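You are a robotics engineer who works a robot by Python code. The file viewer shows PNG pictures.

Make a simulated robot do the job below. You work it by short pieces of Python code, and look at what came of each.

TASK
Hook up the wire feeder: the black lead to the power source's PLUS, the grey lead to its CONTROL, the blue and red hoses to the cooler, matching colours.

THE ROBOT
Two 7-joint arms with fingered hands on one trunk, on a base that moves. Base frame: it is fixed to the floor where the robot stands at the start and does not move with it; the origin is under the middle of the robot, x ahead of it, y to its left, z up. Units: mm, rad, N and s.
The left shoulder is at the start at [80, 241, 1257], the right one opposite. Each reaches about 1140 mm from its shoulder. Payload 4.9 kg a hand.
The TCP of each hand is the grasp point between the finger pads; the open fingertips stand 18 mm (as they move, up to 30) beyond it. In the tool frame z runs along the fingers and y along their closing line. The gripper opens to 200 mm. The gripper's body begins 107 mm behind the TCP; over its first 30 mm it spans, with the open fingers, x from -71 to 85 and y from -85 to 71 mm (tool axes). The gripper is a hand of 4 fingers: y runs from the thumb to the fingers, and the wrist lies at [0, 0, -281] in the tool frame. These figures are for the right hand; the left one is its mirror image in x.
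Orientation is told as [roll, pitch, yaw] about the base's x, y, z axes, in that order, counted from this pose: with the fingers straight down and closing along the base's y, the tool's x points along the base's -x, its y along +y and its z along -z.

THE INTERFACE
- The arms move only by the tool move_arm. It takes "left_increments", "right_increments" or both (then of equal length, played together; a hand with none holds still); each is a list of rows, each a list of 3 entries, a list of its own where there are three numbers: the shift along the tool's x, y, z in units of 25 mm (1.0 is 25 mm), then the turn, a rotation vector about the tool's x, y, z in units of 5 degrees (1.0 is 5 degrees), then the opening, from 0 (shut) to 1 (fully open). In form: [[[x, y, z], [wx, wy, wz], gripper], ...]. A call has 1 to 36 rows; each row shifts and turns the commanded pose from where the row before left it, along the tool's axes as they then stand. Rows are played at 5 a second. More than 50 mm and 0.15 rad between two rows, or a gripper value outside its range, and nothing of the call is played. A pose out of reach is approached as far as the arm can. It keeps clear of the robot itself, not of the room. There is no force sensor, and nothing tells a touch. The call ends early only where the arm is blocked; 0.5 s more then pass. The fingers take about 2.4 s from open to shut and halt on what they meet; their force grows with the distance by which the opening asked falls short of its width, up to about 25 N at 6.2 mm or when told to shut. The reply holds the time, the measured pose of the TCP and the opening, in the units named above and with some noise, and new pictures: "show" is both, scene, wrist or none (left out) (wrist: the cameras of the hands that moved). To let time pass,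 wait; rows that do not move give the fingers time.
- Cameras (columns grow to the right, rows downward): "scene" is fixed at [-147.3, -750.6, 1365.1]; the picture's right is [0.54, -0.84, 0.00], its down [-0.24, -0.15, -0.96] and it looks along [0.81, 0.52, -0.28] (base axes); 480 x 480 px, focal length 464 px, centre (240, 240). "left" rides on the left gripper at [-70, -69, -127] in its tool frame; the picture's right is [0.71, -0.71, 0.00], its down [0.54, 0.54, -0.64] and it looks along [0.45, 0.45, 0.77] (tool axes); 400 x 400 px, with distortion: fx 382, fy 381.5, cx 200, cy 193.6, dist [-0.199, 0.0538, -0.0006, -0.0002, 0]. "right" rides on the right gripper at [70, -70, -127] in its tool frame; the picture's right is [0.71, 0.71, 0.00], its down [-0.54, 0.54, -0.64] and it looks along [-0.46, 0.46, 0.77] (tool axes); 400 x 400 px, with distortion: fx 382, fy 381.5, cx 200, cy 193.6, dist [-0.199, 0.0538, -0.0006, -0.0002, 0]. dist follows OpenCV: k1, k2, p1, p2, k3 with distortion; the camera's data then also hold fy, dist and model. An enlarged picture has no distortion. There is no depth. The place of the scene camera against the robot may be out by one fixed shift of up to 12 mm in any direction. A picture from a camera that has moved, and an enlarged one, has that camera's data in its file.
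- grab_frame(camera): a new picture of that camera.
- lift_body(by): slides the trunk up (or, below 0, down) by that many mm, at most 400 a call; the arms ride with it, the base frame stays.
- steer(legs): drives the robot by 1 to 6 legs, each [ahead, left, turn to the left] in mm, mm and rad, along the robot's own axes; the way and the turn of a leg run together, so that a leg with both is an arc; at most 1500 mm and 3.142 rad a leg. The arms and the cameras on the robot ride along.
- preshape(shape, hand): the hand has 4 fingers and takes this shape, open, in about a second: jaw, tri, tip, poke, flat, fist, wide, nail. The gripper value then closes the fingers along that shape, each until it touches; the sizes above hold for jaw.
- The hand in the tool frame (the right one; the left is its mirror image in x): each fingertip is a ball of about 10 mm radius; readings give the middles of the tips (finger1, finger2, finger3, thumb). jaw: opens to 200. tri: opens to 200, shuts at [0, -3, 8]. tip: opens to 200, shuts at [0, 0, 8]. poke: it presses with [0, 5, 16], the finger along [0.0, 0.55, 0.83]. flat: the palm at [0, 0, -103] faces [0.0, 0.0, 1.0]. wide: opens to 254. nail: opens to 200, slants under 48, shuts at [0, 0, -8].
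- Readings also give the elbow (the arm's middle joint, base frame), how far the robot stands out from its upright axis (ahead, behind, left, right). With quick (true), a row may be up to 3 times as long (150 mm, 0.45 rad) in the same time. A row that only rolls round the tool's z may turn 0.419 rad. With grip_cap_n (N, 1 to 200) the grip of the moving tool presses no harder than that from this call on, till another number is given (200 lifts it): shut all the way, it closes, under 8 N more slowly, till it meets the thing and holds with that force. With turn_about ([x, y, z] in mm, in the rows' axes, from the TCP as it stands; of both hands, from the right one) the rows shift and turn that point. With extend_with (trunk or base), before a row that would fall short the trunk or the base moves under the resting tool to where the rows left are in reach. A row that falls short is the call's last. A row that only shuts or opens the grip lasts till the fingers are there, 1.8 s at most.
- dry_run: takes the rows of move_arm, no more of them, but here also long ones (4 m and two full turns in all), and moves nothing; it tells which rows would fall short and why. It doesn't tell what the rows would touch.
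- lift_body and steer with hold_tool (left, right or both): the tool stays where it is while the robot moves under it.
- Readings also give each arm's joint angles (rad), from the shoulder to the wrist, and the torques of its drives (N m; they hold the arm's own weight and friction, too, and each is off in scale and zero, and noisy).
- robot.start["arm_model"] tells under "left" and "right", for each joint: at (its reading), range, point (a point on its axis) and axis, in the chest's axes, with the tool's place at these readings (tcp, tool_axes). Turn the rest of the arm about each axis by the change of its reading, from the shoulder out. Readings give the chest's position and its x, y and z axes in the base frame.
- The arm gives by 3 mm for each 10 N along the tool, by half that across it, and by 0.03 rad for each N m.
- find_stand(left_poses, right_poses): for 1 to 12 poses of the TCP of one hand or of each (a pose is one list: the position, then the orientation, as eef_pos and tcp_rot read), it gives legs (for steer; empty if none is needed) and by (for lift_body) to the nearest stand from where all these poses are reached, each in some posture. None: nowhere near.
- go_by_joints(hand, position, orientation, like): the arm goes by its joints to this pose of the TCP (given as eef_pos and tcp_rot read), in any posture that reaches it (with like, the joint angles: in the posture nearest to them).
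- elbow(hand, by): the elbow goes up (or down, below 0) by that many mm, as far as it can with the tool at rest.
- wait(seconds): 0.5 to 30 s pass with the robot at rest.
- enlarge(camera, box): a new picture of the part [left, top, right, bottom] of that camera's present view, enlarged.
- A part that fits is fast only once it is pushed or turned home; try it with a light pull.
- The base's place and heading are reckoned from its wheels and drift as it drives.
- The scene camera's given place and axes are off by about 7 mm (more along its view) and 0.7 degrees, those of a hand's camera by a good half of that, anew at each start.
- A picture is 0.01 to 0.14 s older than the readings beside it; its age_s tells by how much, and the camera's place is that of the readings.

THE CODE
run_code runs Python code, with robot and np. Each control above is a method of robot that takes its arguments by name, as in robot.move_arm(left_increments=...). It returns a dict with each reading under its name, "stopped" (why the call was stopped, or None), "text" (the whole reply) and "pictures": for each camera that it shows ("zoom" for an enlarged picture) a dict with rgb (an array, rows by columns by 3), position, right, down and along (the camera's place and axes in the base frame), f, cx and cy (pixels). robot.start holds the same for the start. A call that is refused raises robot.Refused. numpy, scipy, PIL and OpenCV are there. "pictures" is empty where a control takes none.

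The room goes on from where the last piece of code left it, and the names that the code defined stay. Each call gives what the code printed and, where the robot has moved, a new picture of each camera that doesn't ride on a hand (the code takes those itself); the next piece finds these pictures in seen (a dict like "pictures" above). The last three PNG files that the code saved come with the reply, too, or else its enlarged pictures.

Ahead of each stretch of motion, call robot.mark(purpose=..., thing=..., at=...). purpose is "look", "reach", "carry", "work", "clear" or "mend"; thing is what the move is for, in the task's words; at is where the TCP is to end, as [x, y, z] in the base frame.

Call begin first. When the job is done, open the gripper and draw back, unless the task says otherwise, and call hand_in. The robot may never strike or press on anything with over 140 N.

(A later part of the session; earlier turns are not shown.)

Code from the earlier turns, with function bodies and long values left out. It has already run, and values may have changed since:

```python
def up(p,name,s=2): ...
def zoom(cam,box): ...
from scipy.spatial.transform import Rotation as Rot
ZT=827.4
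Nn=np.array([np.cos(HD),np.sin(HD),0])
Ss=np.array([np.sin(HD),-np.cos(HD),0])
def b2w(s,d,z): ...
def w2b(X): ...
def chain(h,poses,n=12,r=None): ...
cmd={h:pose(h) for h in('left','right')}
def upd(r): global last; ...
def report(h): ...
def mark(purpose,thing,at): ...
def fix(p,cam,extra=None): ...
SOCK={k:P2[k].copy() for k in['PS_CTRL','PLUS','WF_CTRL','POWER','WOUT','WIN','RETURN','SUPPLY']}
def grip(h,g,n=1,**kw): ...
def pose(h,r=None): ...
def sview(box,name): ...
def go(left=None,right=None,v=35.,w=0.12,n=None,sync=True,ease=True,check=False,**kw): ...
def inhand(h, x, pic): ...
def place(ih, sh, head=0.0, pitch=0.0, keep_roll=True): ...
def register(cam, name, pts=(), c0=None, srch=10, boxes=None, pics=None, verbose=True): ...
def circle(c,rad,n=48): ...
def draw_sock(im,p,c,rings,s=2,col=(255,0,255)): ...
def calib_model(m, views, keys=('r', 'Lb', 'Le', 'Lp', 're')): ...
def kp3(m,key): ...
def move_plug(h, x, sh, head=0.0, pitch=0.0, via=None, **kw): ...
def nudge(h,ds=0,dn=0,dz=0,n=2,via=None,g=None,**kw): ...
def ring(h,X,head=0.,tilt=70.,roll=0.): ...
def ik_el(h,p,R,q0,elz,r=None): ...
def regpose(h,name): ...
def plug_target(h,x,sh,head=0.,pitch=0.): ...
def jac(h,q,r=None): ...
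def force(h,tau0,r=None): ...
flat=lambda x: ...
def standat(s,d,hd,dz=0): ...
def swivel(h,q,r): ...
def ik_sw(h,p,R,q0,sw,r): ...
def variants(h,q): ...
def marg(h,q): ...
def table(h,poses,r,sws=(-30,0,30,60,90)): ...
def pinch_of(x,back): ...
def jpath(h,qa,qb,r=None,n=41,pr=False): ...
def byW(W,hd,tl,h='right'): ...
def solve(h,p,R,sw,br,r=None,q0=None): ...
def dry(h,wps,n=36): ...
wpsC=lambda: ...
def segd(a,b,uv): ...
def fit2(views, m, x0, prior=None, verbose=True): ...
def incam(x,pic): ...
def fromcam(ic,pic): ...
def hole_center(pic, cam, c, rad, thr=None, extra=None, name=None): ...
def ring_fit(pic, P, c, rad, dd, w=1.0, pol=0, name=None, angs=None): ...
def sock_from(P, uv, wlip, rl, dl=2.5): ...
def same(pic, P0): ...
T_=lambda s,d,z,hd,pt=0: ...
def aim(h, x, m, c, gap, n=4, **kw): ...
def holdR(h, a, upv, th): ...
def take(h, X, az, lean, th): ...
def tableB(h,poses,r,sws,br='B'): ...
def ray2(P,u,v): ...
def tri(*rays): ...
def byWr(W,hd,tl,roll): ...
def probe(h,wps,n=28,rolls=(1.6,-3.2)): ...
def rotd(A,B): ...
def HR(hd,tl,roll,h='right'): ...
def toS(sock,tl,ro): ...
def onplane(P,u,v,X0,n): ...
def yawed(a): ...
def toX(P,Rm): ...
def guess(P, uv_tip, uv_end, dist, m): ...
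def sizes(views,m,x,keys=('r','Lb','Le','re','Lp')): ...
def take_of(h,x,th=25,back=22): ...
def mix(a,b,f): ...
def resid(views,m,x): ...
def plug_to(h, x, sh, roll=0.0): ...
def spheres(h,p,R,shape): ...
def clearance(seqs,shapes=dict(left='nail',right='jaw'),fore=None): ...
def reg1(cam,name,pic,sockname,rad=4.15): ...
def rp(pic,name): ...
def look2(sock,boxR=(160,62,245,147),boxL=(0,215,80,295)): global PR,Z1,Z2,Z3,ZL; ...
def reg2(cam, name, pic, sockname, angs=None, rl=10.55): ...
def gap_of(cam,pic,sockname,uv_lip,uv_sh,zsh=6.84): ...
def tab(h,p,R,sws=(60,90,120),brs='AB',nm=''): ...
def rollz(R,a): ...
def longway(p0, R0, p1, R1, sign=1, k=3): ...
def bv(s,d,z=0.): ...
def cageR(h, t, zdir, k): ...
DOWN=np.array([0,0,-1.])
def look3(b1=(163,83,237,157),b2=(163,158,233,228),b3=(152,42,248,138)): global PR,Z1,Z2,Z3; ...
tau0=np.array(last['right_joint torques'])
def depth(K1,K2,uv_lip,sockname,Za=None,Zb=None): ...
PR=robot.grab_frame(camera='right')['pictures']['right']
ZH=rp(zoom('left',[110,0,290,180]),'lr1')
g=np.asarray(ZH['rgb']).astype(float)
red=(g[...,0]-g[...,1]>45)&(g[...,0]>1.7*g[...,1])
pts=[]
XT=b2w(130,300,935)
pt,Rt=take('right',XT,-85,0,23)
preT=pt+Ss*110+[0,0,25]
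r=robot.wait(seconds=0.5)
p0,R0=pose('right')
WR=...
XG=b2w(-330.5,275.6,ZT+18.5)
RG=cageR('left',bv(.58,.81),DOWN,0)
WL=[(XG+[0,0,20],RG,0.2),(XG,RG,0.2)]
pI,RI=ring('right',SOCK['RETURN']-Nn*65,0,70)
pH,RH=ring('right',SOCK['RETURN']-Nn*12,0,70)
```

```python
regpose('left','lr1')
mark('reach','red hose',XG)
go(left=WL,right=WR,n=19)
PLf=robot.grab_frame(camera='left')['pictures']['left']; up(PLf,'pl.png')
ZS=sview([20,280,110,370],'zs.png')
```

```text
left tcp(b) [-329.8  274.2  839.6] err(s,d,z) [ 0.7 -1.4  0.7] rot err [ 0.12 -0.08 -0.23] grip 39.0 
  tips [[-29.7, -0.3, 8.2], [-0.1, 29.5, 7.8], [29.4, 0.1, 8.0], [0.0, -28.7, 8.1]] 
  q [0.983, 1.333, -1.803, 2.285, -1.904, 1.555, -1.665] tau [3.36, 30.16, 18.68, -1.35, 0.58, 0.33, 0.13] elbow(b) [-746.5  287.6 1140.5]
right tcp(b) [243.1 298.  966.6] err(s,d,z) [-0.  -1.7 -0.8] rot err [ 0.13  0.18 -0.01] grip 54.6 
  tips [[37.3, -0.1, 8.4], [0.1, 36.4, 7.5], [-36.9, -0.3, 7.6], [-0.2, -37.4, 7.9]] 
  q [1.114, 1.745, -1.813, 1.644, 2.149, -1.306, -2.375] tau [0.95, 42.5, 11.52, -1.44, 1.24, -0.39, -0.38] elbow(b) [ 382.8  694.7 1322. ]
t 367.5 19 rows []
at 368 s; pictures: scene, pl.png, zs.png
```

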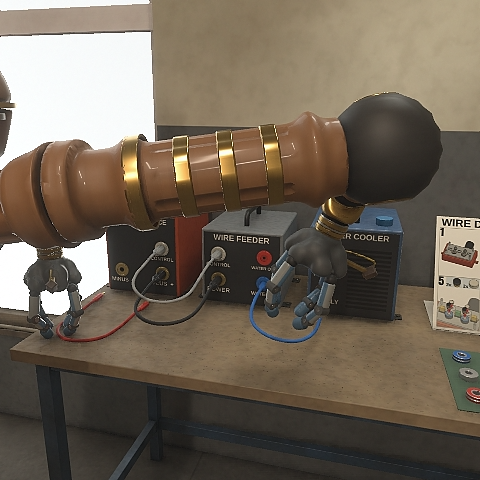

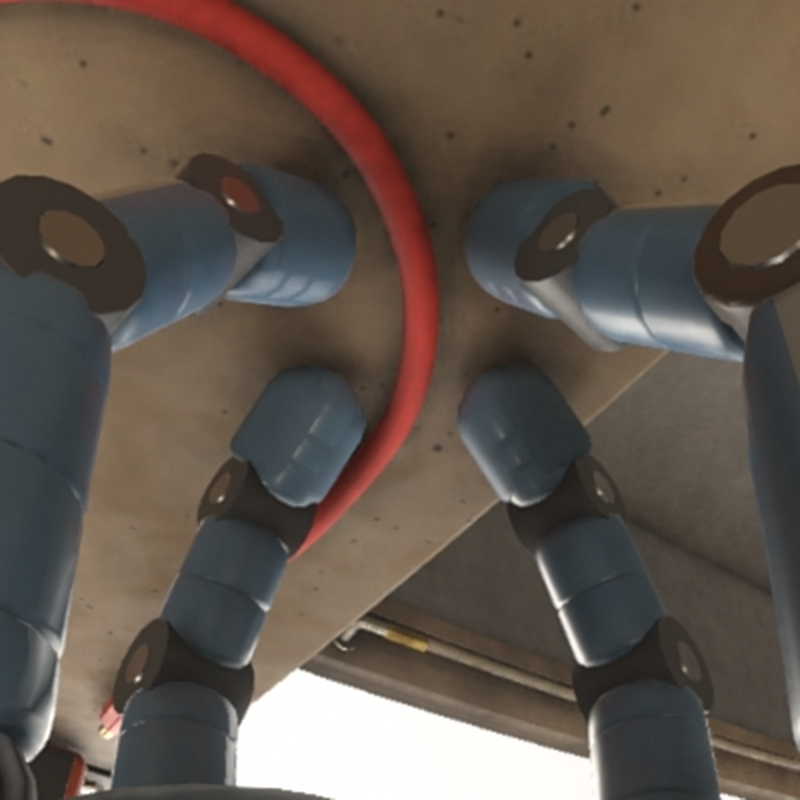

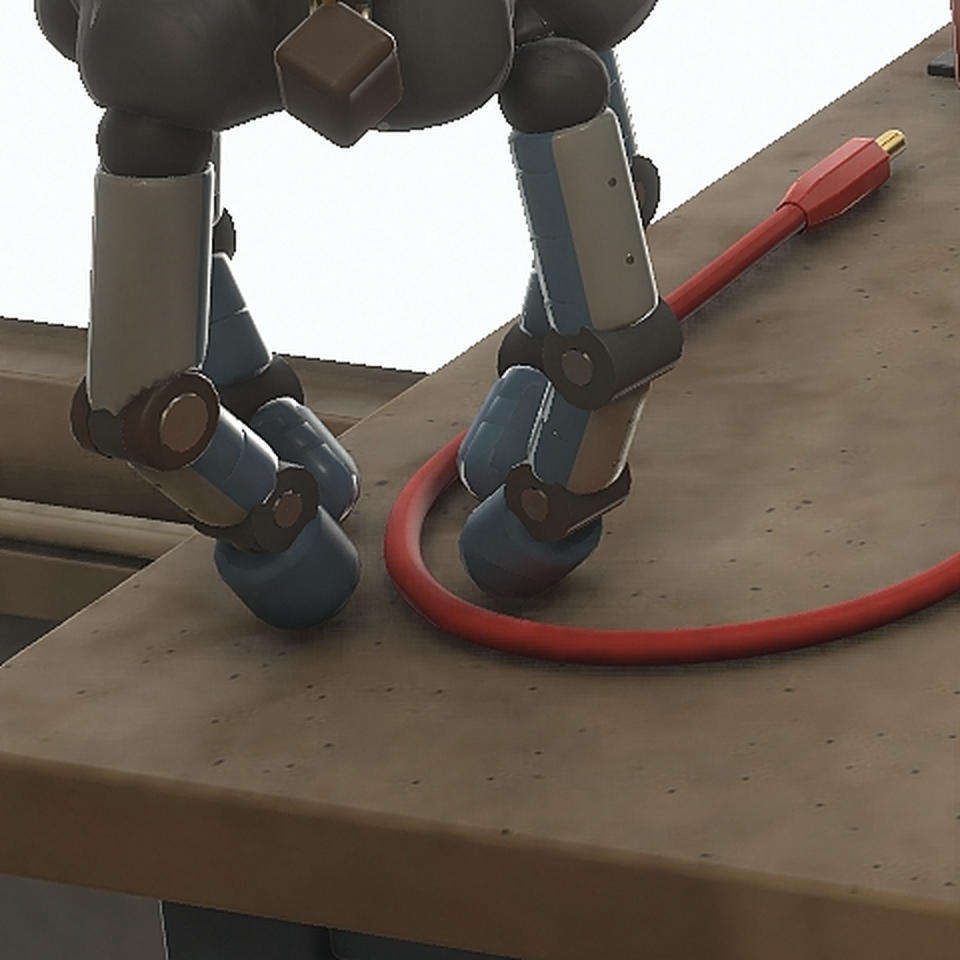

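```python
grip('left',0.055,n=1,grip_cap_n=6)
PLf=robot.grab_frame(camera='left')['pictures']['left']; up(PLf,'pl.png')
ZS=sview([20,280,110,370],'zs.png')
XE=b2w(-258,425,ZT+20.5); RE=cageR('left',bv(.83,.56),DOWN,0)
pc,Rc=cmd['left']
WL=[(pc+bv(6,10,1.5),Rc,None),(XE,RE,None)]
go(left=WL,n=10,check=True,sync=False); print(dry('left',[(XE,RE),(XE-[0,0,18],RE)])['text'][:300])
```

```text
left tcp(b) [-329.7  274.3  839.3] err(s,d,z) [ 0.8 -1.3  0.4] rot err [ 0.13 -0.07 -0.29] grip 23.0 
  tips [[-18.8, 0.2, 7.2], [0.3, 18.6, 7.5], [19.1, -0.1, 7.3], [-0.5, -18.9, 6.9]] 
  q [0.983, 1.333, -1.803, 2.285, -1.906, 1.555, -1.665] tau [3.15, 28.43, 18.0, -1.46, 0.42, 0.56, 0.16] elbow(b) [-746.5  287.6 1140.5]
t 368.2 None []
10 rows
every row is in reach
left fingertips at the last pose, as now bent (base frame): [[381.0, 57.0, 832.0], [387.0, 79.0, 832.0], [365.0, 86.0, 832.0], [359.0, 64.0, 831.0]]
every row is in reach
left fingertips at the last pose, as now bent (base frame): [[380.0, 57.0, 814.0], [386.0, 79.0, 814.0], [365.0, 85.0, 814.0], [358.0, 63.0, 813.0]]
at 369 s; pictures: scene, pl.png, zs.png
```

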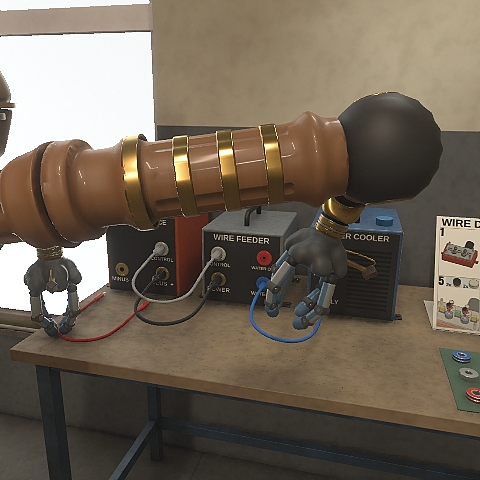

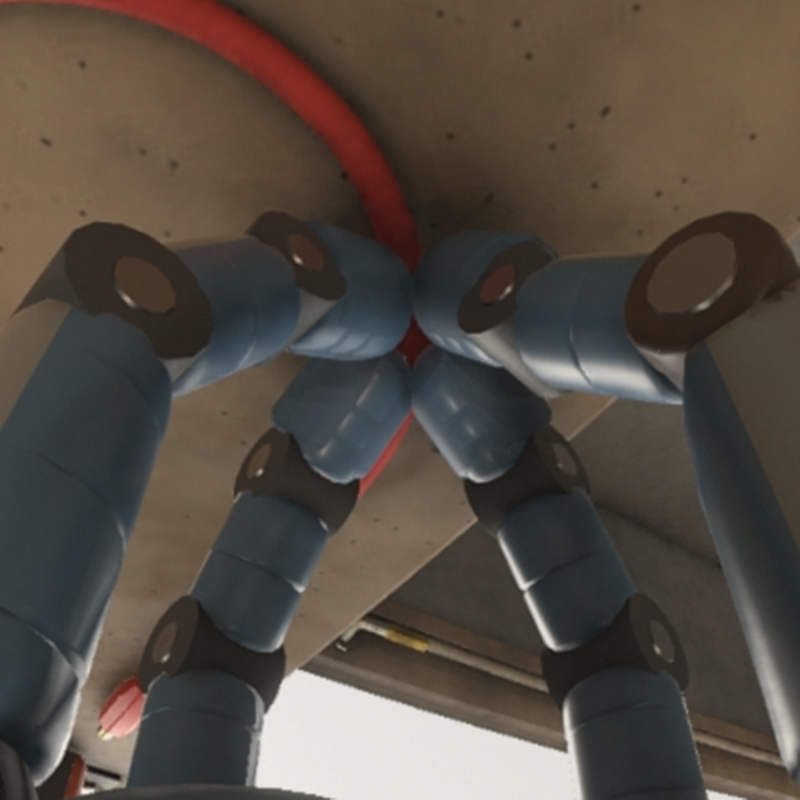

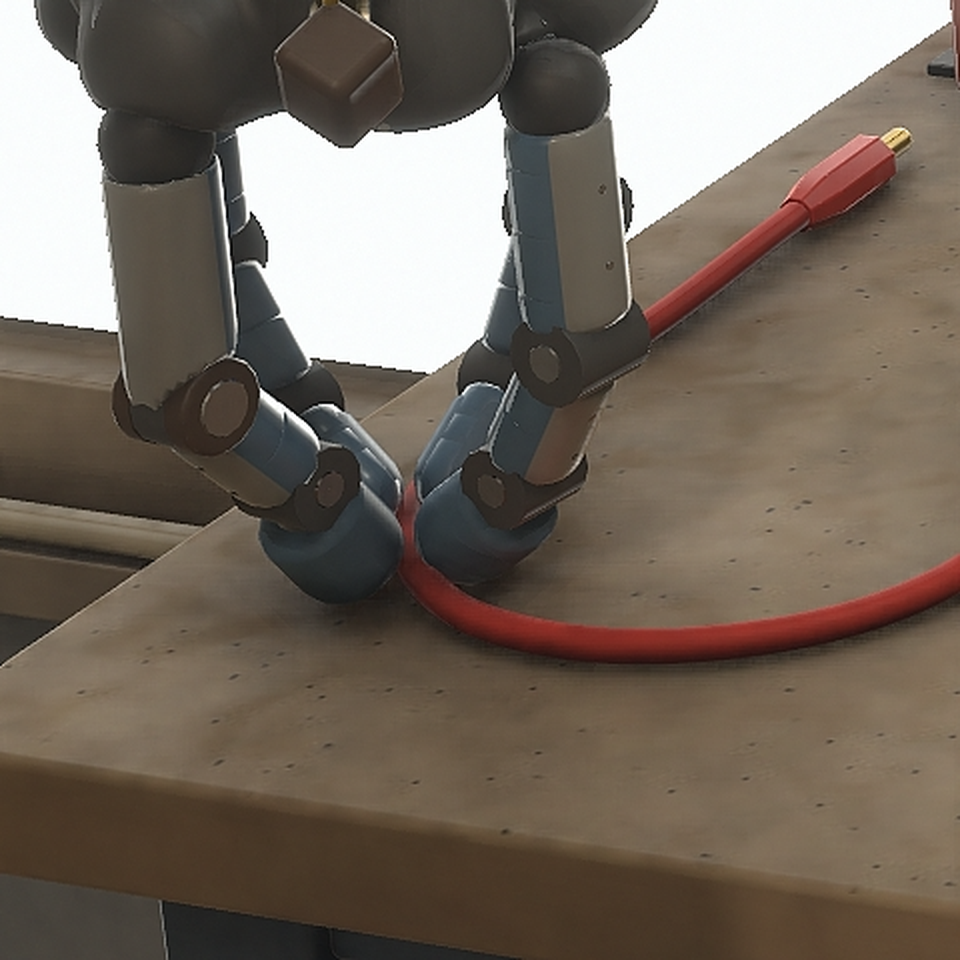

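```python
mark('carry','red hose, drawn to the bench edge to get the fingers under it',XE)
go(left=WL,n=13,sync=False)
PLf=robot.grab_frame(camera='left')['pictures']['left']; up(PLf,'pl.png')
ZS=sview([0,270,150,420],'zs.png')
```

```text
left tcp(b) [-258.6  426.   841. ] err(s,d,z) [-0.6  1.   0. ] rot err [ 0.25 -0.27 -0.05] grip 12.4 
  tips [[-12.0, 0.9, 5.2], [0.2, 11.5, 4.6], [10.8, 0.5, 5.2], [0.3, -10.6, 5.5]] 
  q [0.71, 1.223, -1.845, 2.485, -2.002, 1.689, -0.841] tau [4.23, 25.12, 15.2, 0.87, 0.44, 0.28, 0.03] elbow(b) [-633.   255.5 1090. ]
t 371.8 13 rows []
at 372 s; pictures: scene, pl.png, zs.png
```

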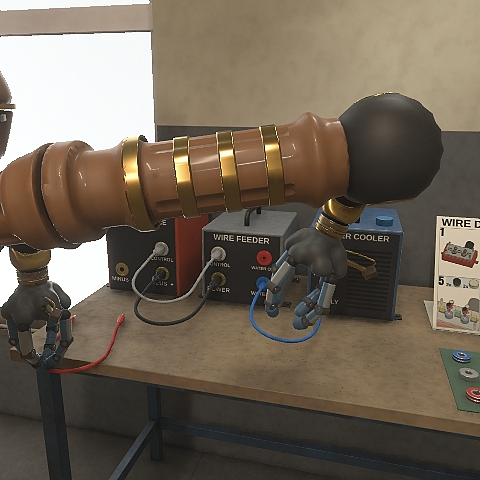

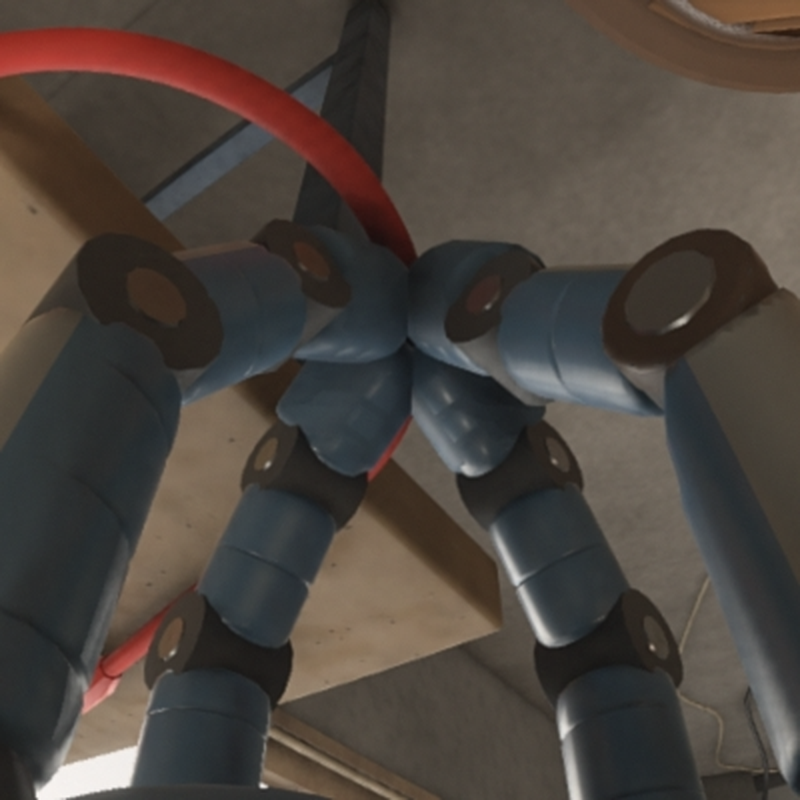

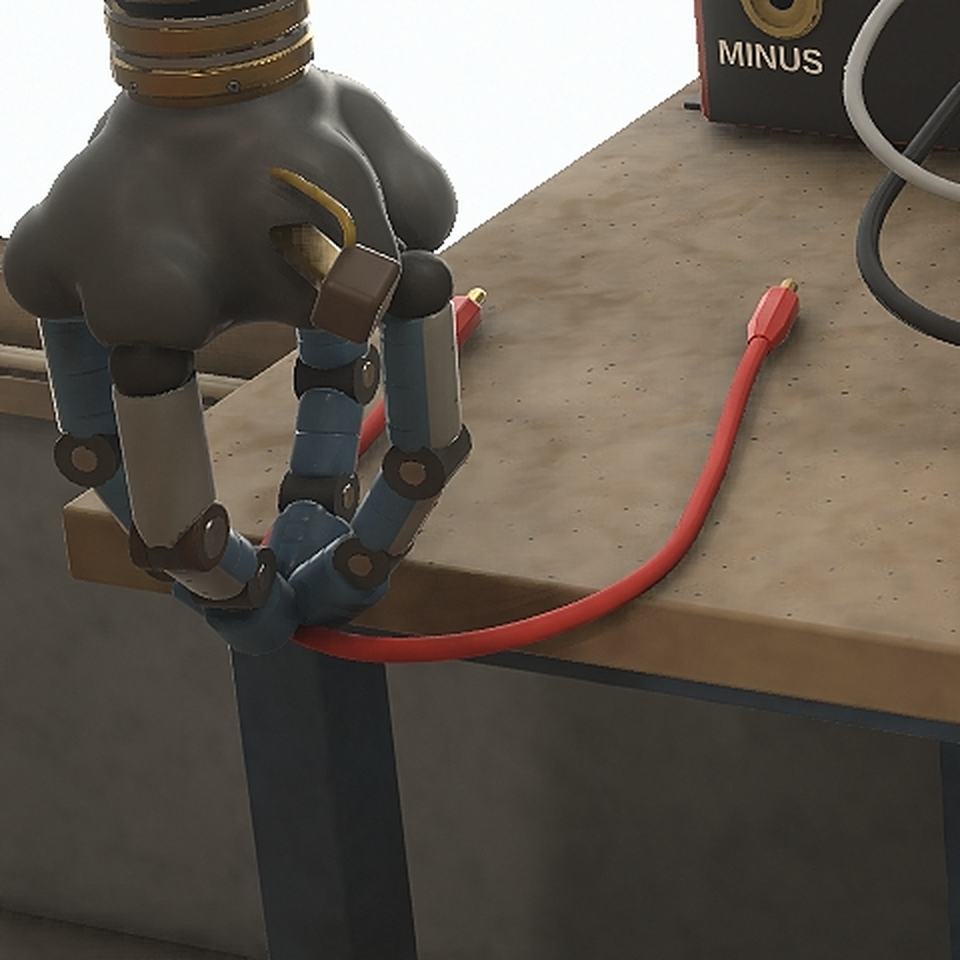

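```python
mark('reach','red hose, fingers round it at the edge',XE-[0,0,16])
grip('left',0.18,n=2,grip_cap_n=20)
PLf=robot.grab_frame(camera='left')['pictures']['left']; up(PLf,'pl.png')
ZH=fix(same(zoom('left',[130,70,290,230]),PLf),'left'); up(ZH,'zh.png')
ZS=sview([15,320,105,410],'zs.png')
```

```text
left tcp(b) [-258.7  425.9  841. ] err(s,d,z) [-0.7  0.9  0. ] rot err [ 0.2  -0.18 -0.14] grip 36.5 
  tips [[-27.3, 0.1, 8.0], [-0.3, 27.5, 8.0], [26.9, -0.2, 7.4], [-0.6, -27.9, 8.0]] 
  q [0.71, 1.223, -1.845, 2.484, -2.002, 1.689, -0.845] tau [3.52, 26.98, 15.93, 1.84, 0.47, 0.42, 0.03] elbow(b) [-635.9  254.4 1092.7]
t 373.0 None []
at 373 s; pictures: scene, pl.png, zh.png, zs.png
```

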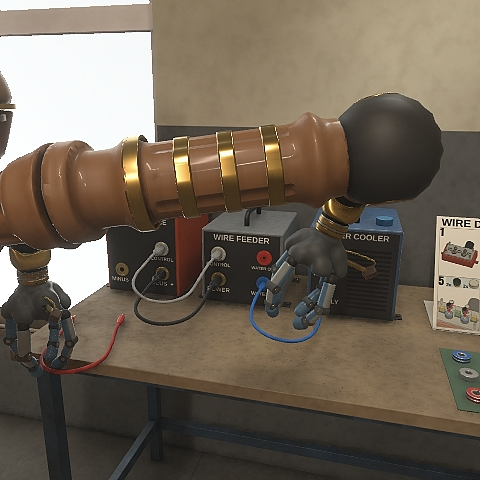

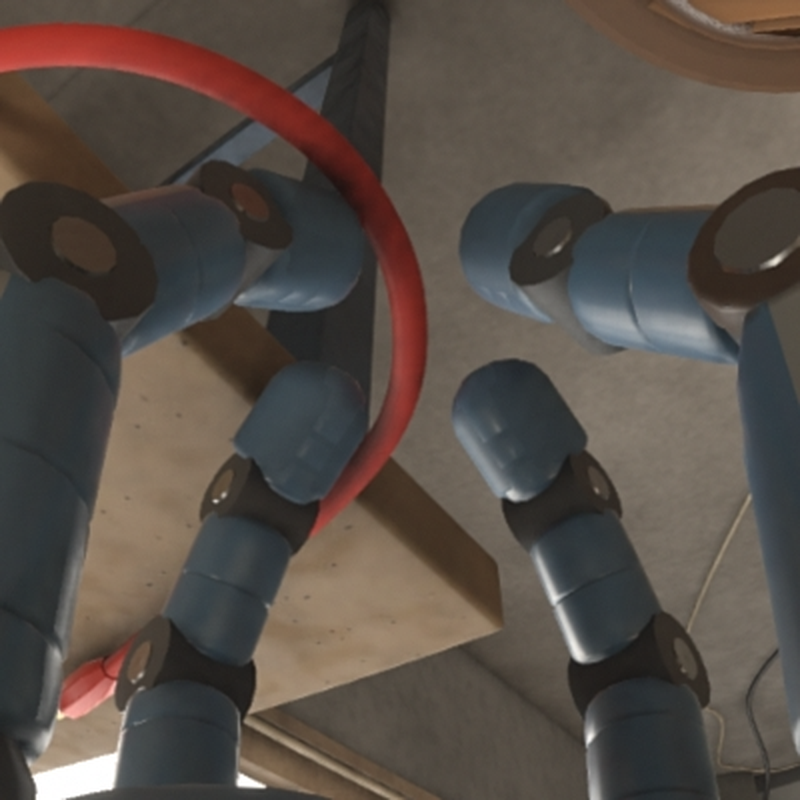

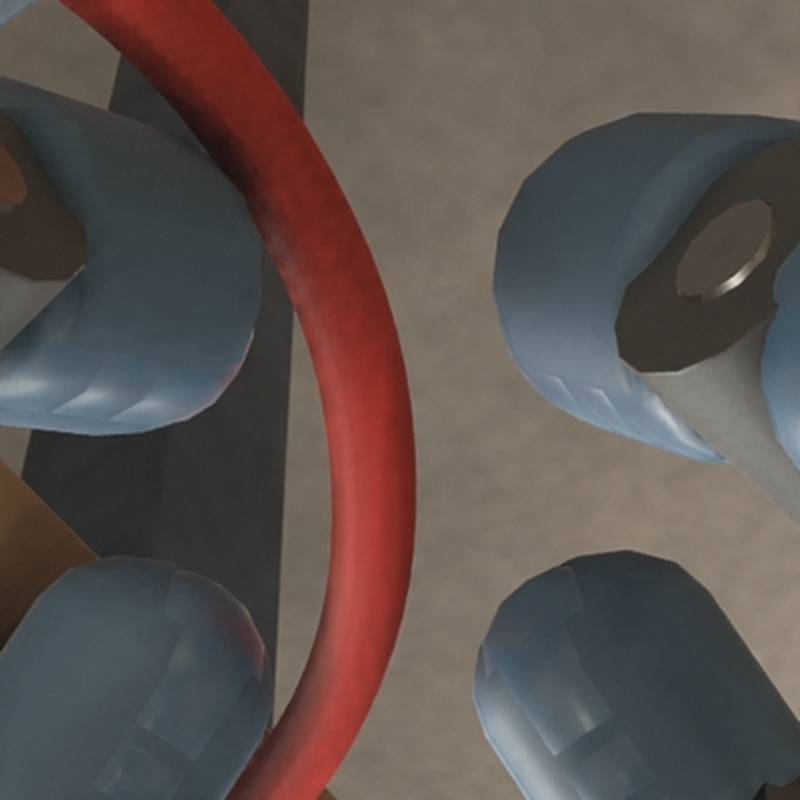

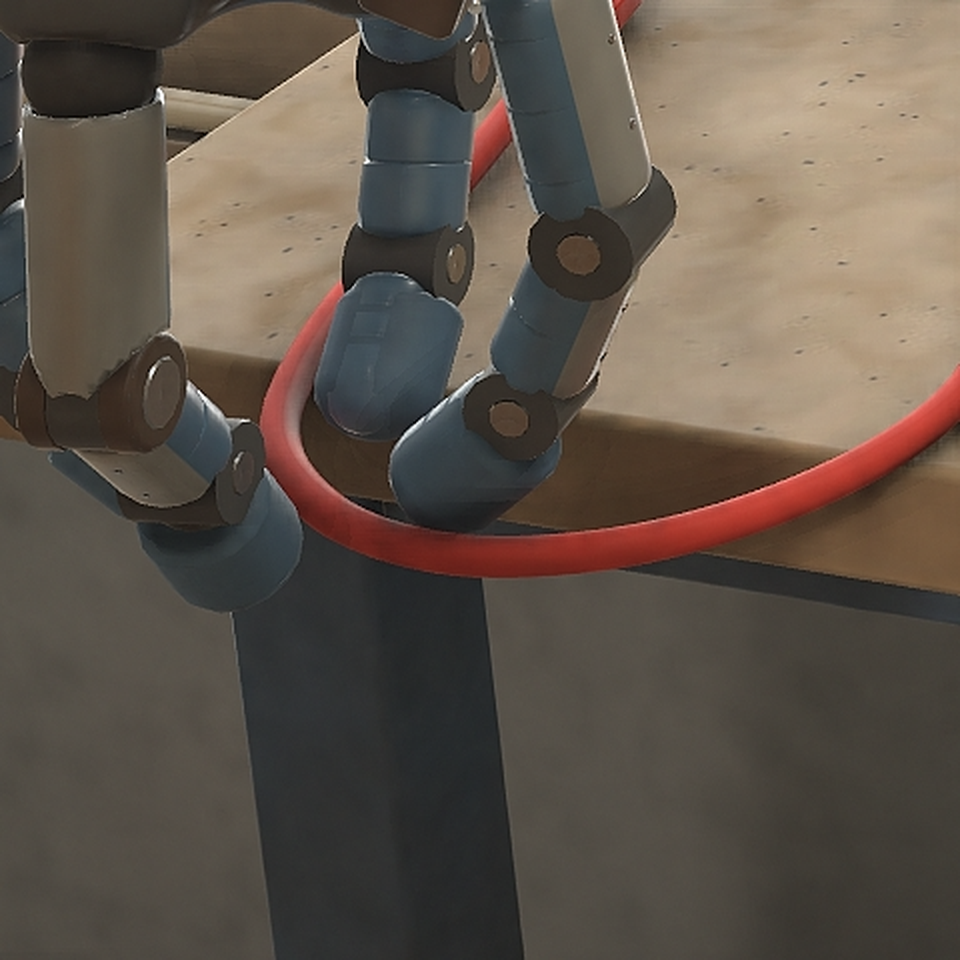

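```python
pc,Rc=cmd['left']
go(left=[(pc+bv(1.4,-2.0,-4),Rc,None),(pc+bv(1.4,-2.0,-14.5),Rc,None)],n=3,sync=False)
ZH0=zoom('left',[130,70,290,230]); up(ZH0,'zh0.png')
grip('left',0.0,n=3,grip_cap_n=8)
PLf=robot.grab_frame(camera='left')['pictures']['left']; up(PLf,'pl.png')
ZS=sview([15,320,105,410],'zs.png')
```

```text
left tcp(b) [-256.7  422.8  825.1] err(s,d,z) [-0.1 -0.2 -1.3] rot err [ 0.23 -0.16 -0.2 ] grip 36.5 
  tips [[-27.3, 0.1, 8.0], [-0.3, 27.5, 8.0], [28.3, 0.1, 7.7], [-0.6, -27.9, 8.0]] 
  q [0.71, 1.215, -1.876, 2.461, -2.033, 1.669, -0.857] tau [4.2, 26.78, 15.44, 1.32, 0.52, 0.4, 0.13] elbow(b) [-635.5  256.4 1088.3]
t 374.0 3 rows []
left tcp(b) [-256.7  422.9  825.4] err(s,d,z) [-0.1 -0.1 -1.1] rot err [ 0.23 -0.17 -0.2 ] grip 5.8 
  tips [[-16.9, 1.0, 9.5], [-0.5, 15.2, 10.1], [16.3, 0.9, 9.8], [0.0, -14.6, 8.6]] 
  q [0.71, 1.215, -1.876, 2.461, -2.033, 1.669, -0.857] tau [2.45, 27.76, 15.72, 0.74, 0.45, 0.26, 0.11] elbow(b) [-635.5  256.4 1088.3]
t 375.7 None []
at 376 s; pictures: scene, zh0.png, pl.png, zs.png
```

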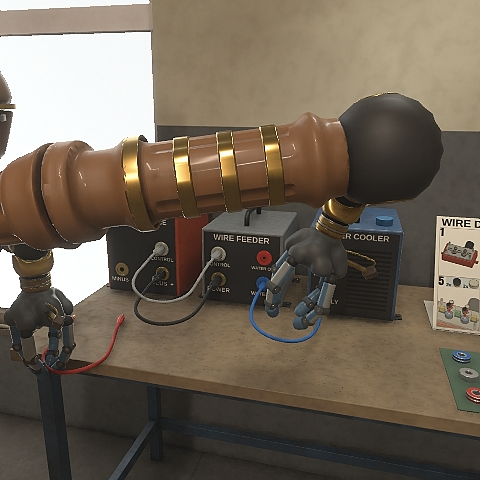

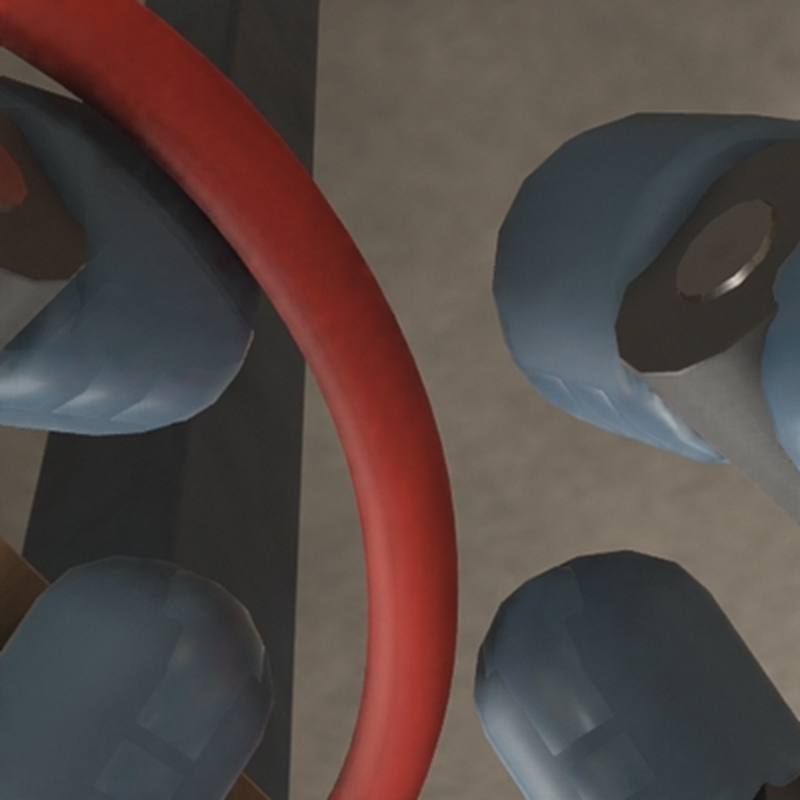

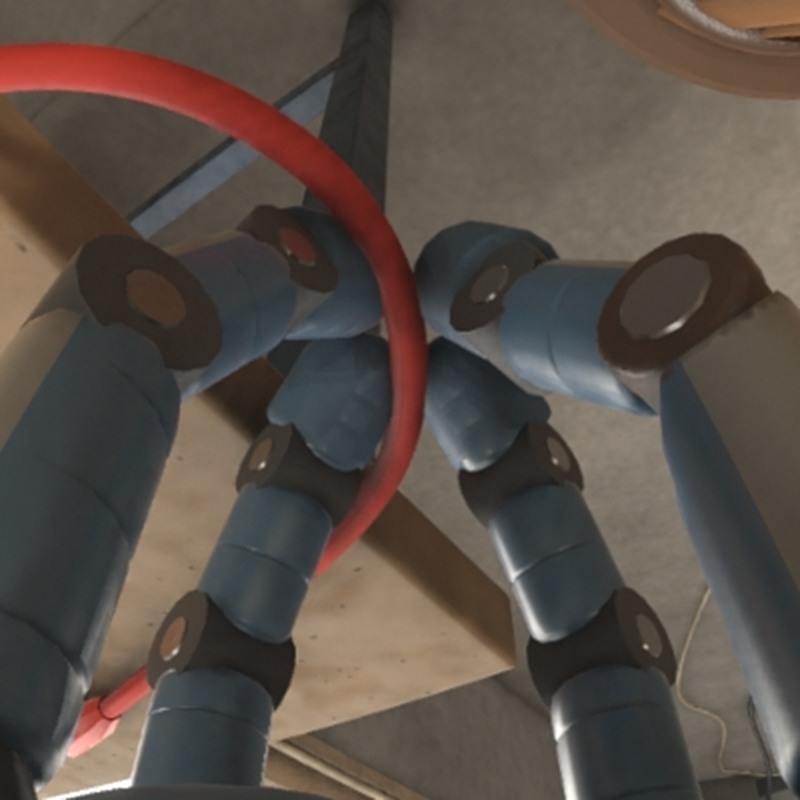

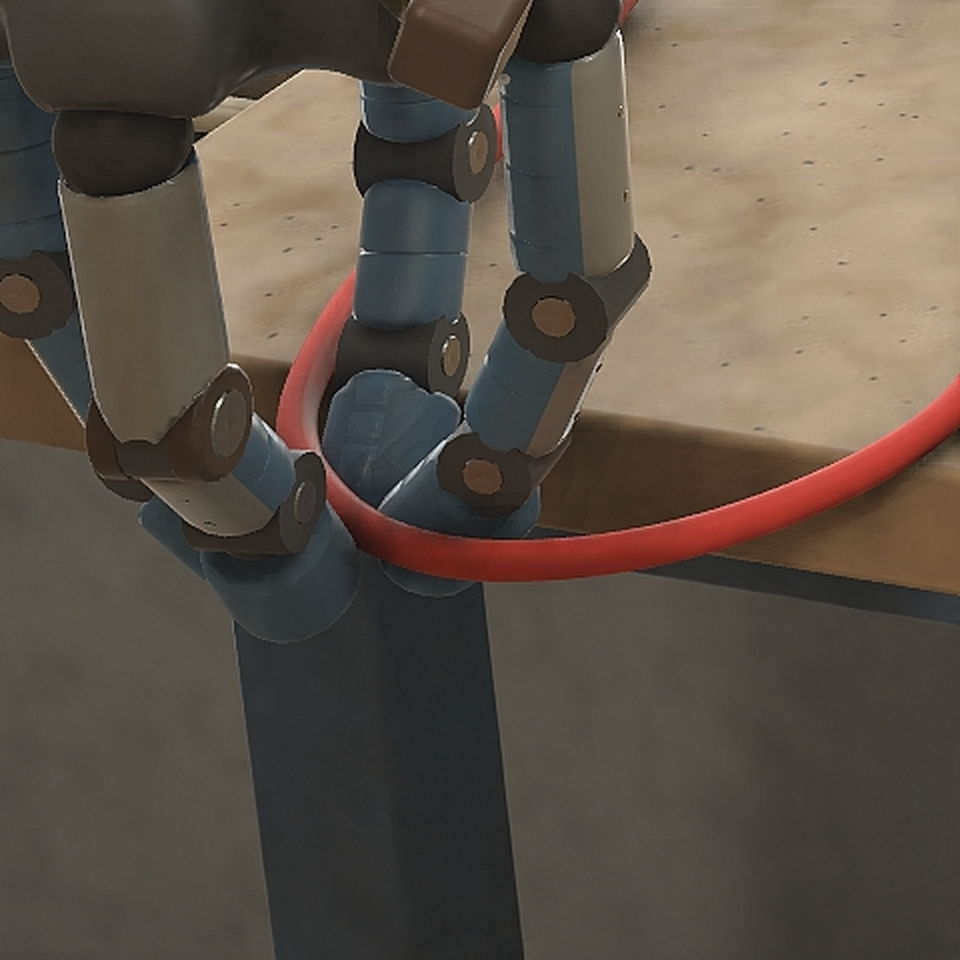

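```python
RAMP=6.
p0,R0=pose('left'); R1=cageR('left',bv(.95,.3),bv(.1,-.1,-1),0)
WL=[(p0+bv(0,-8,45),R0,None),(b2w(-262,365,980),R0,None),(b2w(-258,325,1110),R1,None),(b2w(-240,322,1225),R1,None)]
sq=go(left=WL,n=20,check=True)
RH1=cageR('left',bv(.95,-.3),bv(.3,-.12,-1),0); XH1=b2w(70,320,1240)
print(dry('left',[(a,b) for a,b,_ in WL]+[(XH1,RH1)])['text'][:300])
```

```text
20 rows
every row is in reach
left fingertips at the last pose, as now bent (base frame): [[490.0, 75.0, 1217.0], [489.0, 97.0, 1215.0], [467.0, 98.0, 1212.0], [467.0, 75.0, 1215.0]]
every row is in reach
left fingertips at the last pose, as now bent (base frame): [[593.0, -211.0, 1234.0], [579.0, -194.0, 1227.0], [561.0, -207.0, 1226.0], [573.0, -224.0, 1234.0]]
at 376 s; pictures: scene
```

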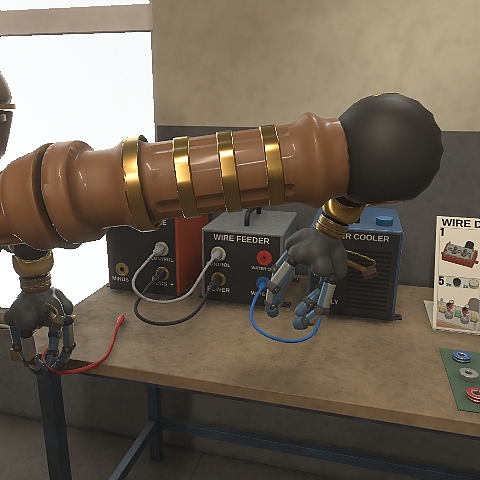

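```python
mark('carry','red hose, lifted so its plugs hang free',WL[-1][0])
go(left=WL,n=22)
PLf=robot.grab_frame(camera='left')['pictures']['left']; up(PLf,'pl.png')
ZS=sview([20,130,240,350],'zs.png')
PR=robot.grab_frame(camera='right')['pictures']['right']; up(PR,'pr.png')
```

```text
left tcp(b) [-240.5  320.7 1224.3] err(s,d,z) [-0.5 -1.3 -0.7] rot err [0.29 0.01 0.41] grip 5.1 
  tips [[-16.7, 1.7, 9.9], [0.3, 14.6, 9.2], [14.3, -0.8, 9.6], [0.0, -12.8, 9.4]] 
  q [0.756, 1.855, -1.059, 2.225, -1.155, 1.716, -0.77] tau [3.81, 29.92, 17.91, -7.63, 0.41, 0.25, 0.08] elbow(b) [-658.8  250.9 1399.6]
t 381.2 22 rows []
at 383 s; pictures: scene, pl.png, zs.png, pr.png
```

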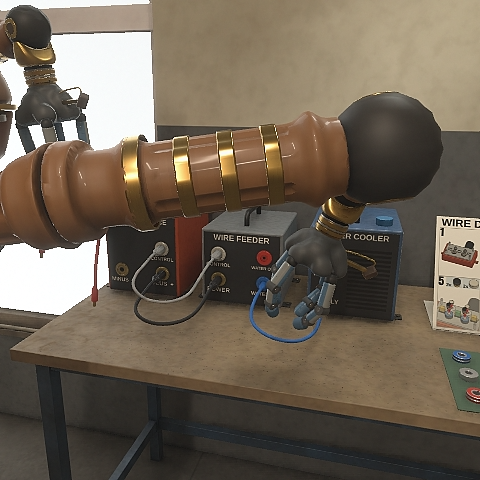

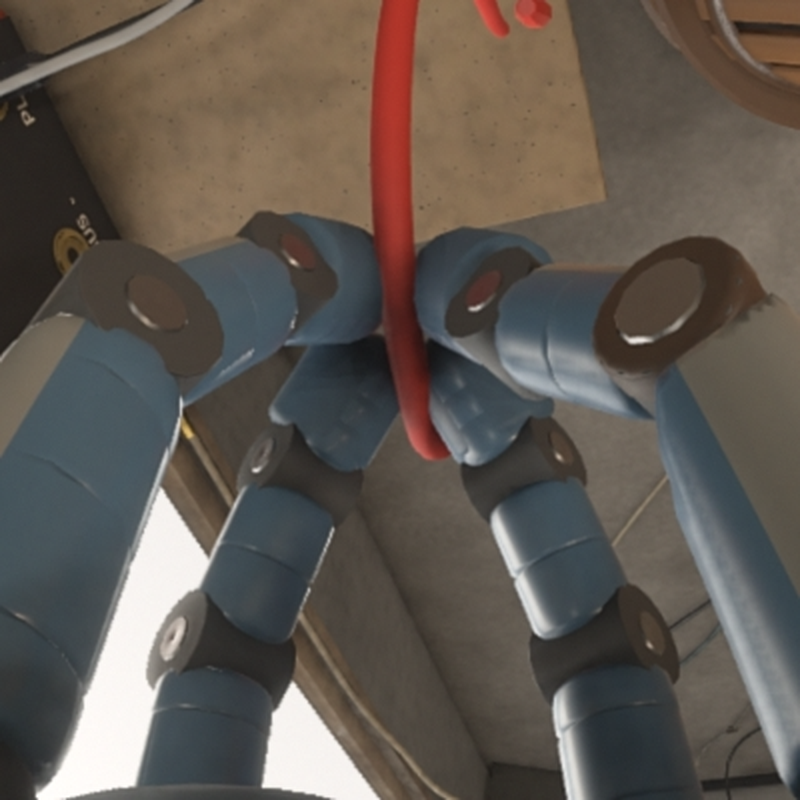

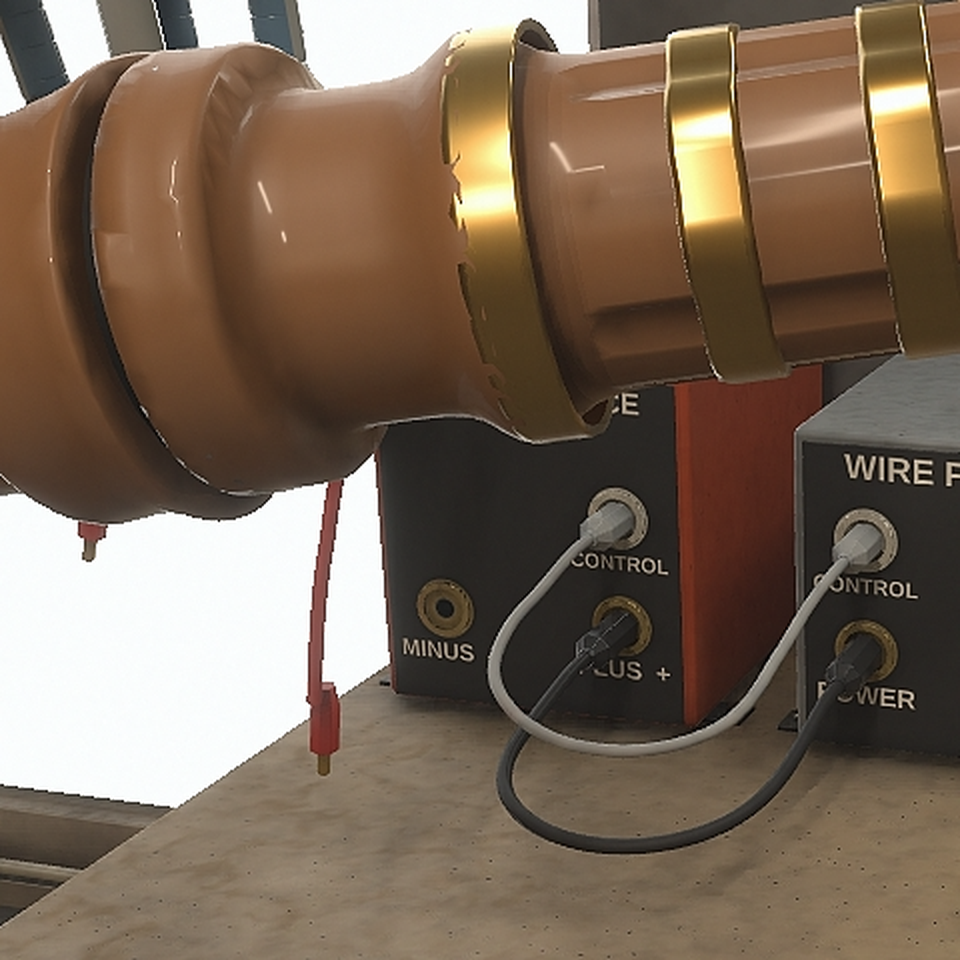

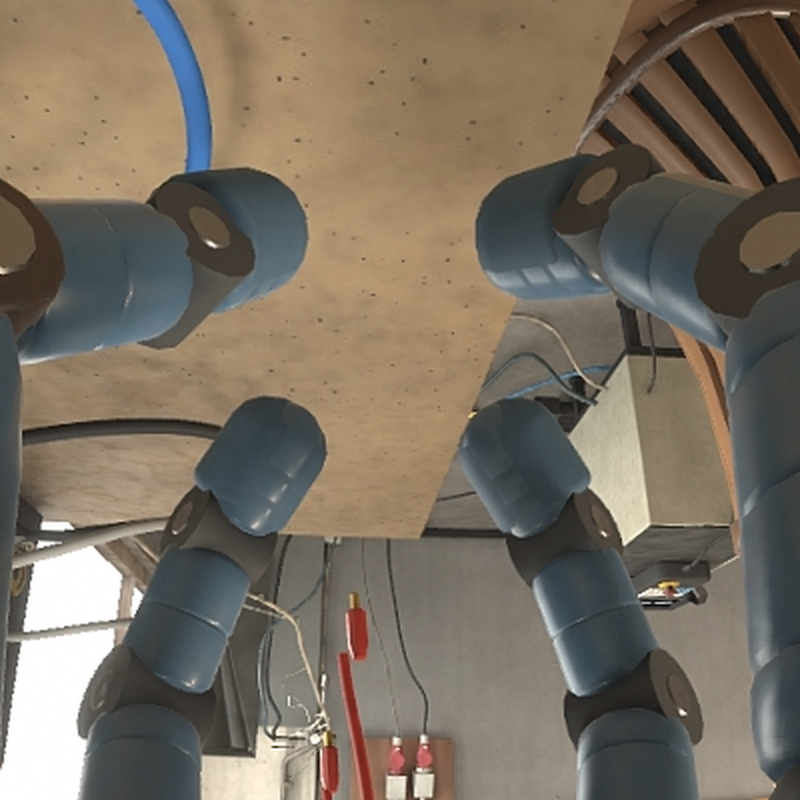

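```python
ZS=sview([60,240,140,320],'zs.png')
ZR=fix(zoom('right',[130,280,250,400]),'right'); up(ZR,'zr.png'); print(ZR.get('age_s'))
```

```text
0.08
at 386 s; pictures: zs.png, zr.png
```

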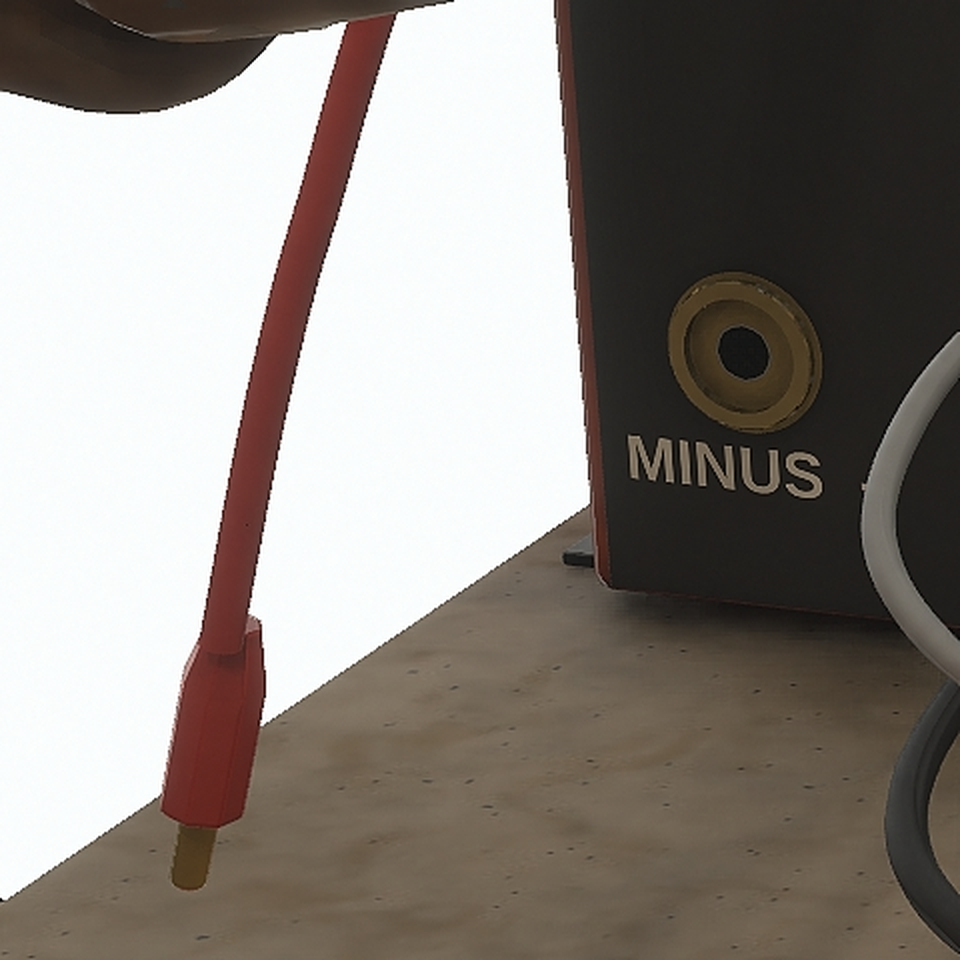

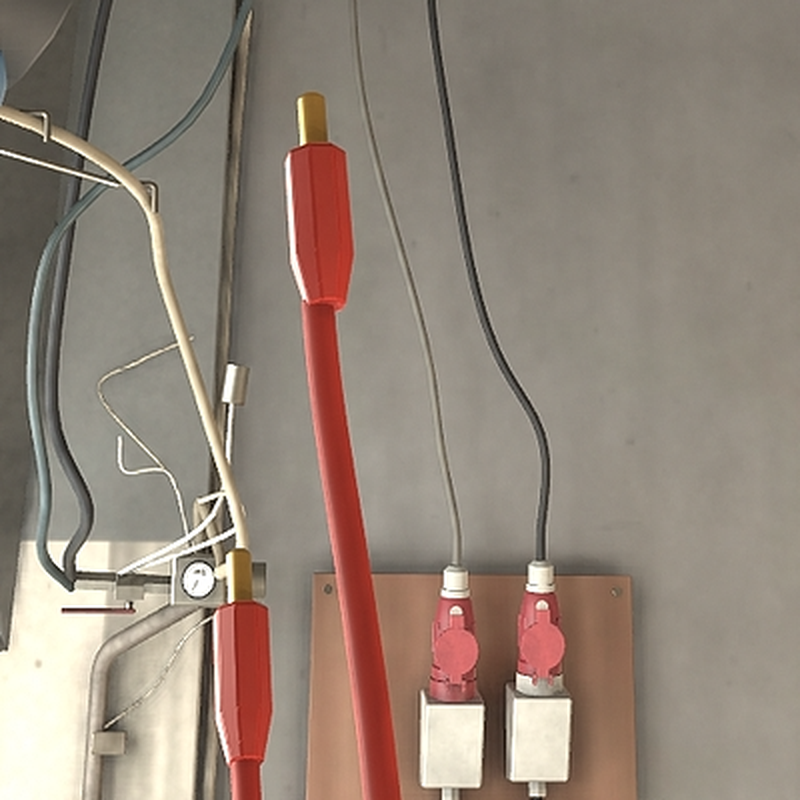

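```python
def tri2(A,uva,B,uvb):
    o1,d1=ray2(A,*uva); o2,d2=ray2(B,*uvb); t=np.linalg.lstsq(np.c_[d1,-d2],o2-o1,rcond=None)[0]; a,b=o1+d1*t[0],o2+d2*t[1]; return (a+b)/2,np.linalg.norm(a-b)
for a,b in [((190,888),(311,93)),((203,820),(316,147)),((238,622),(323,304))]:
    X,e=tri2(ZS,a,ZR,b); print(w2b(X),round(e,1))
print(w2b(pose('left')[0]))
```

```text
[-255.2  304.3  899.3] 10.7
[-249.5  306.   915. ] 10.5
[-235.8  308.5  957.8] 8.7
[-240.5  320.7 1224.3]
at 386 s; pictures: none, as the robot has not moved
```

```python
RH1=cageR('left',bv(.95,-.3),bv(.55,-.17,-1),0); XH1=b2w(88,318,1224)
p0,R0=pose('left'); RAMP=7.
WL=[(b2w(-80,335,1232),Rot.from_matrix([R0,RH1]).mean().as_matrix(),None),(XH1,RH1,None)]
mark('carry','red hose, its plug before the right hand',XH1)
go(left=WL,n=22)
r=robot.wait(seconds=1.5); upd(r)
PR=robot.grab_frame(camera='right')['pictures']['right']; up(PR,'pr.png')
ZS=sview([130,150,340,360],'zs.png')
PLf=robot.grab_frame(camera='left')['pictures']['left']; up(PLf,'pl.png')
```

```text
left tcp(b) [  87.9  319.3 1225.9] err(s,d,z) [-0.1  1.3  1.9] rot err [-0.37 -0.12 -0.18] grip 5.1 
  tips [[-16.7, 1.7, 9.9], [-0.4, 14.1, 7.7], [14.3, -0.8, 9.6], [0.0, -12.8, 9.4]] 
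  q [0.25, 1.908, -1.344, 1.866, -1.536, 1.276, -0.031] tau [2.81, 35.3, 23.08, -6.31, -0.16, -0.44, 0.29] elbow(b) [-442.3  233.8 1412.6]
t 391.5 22 rows []
at 394 s; pictures: scene, pr.png, zs.png, pl.png
```

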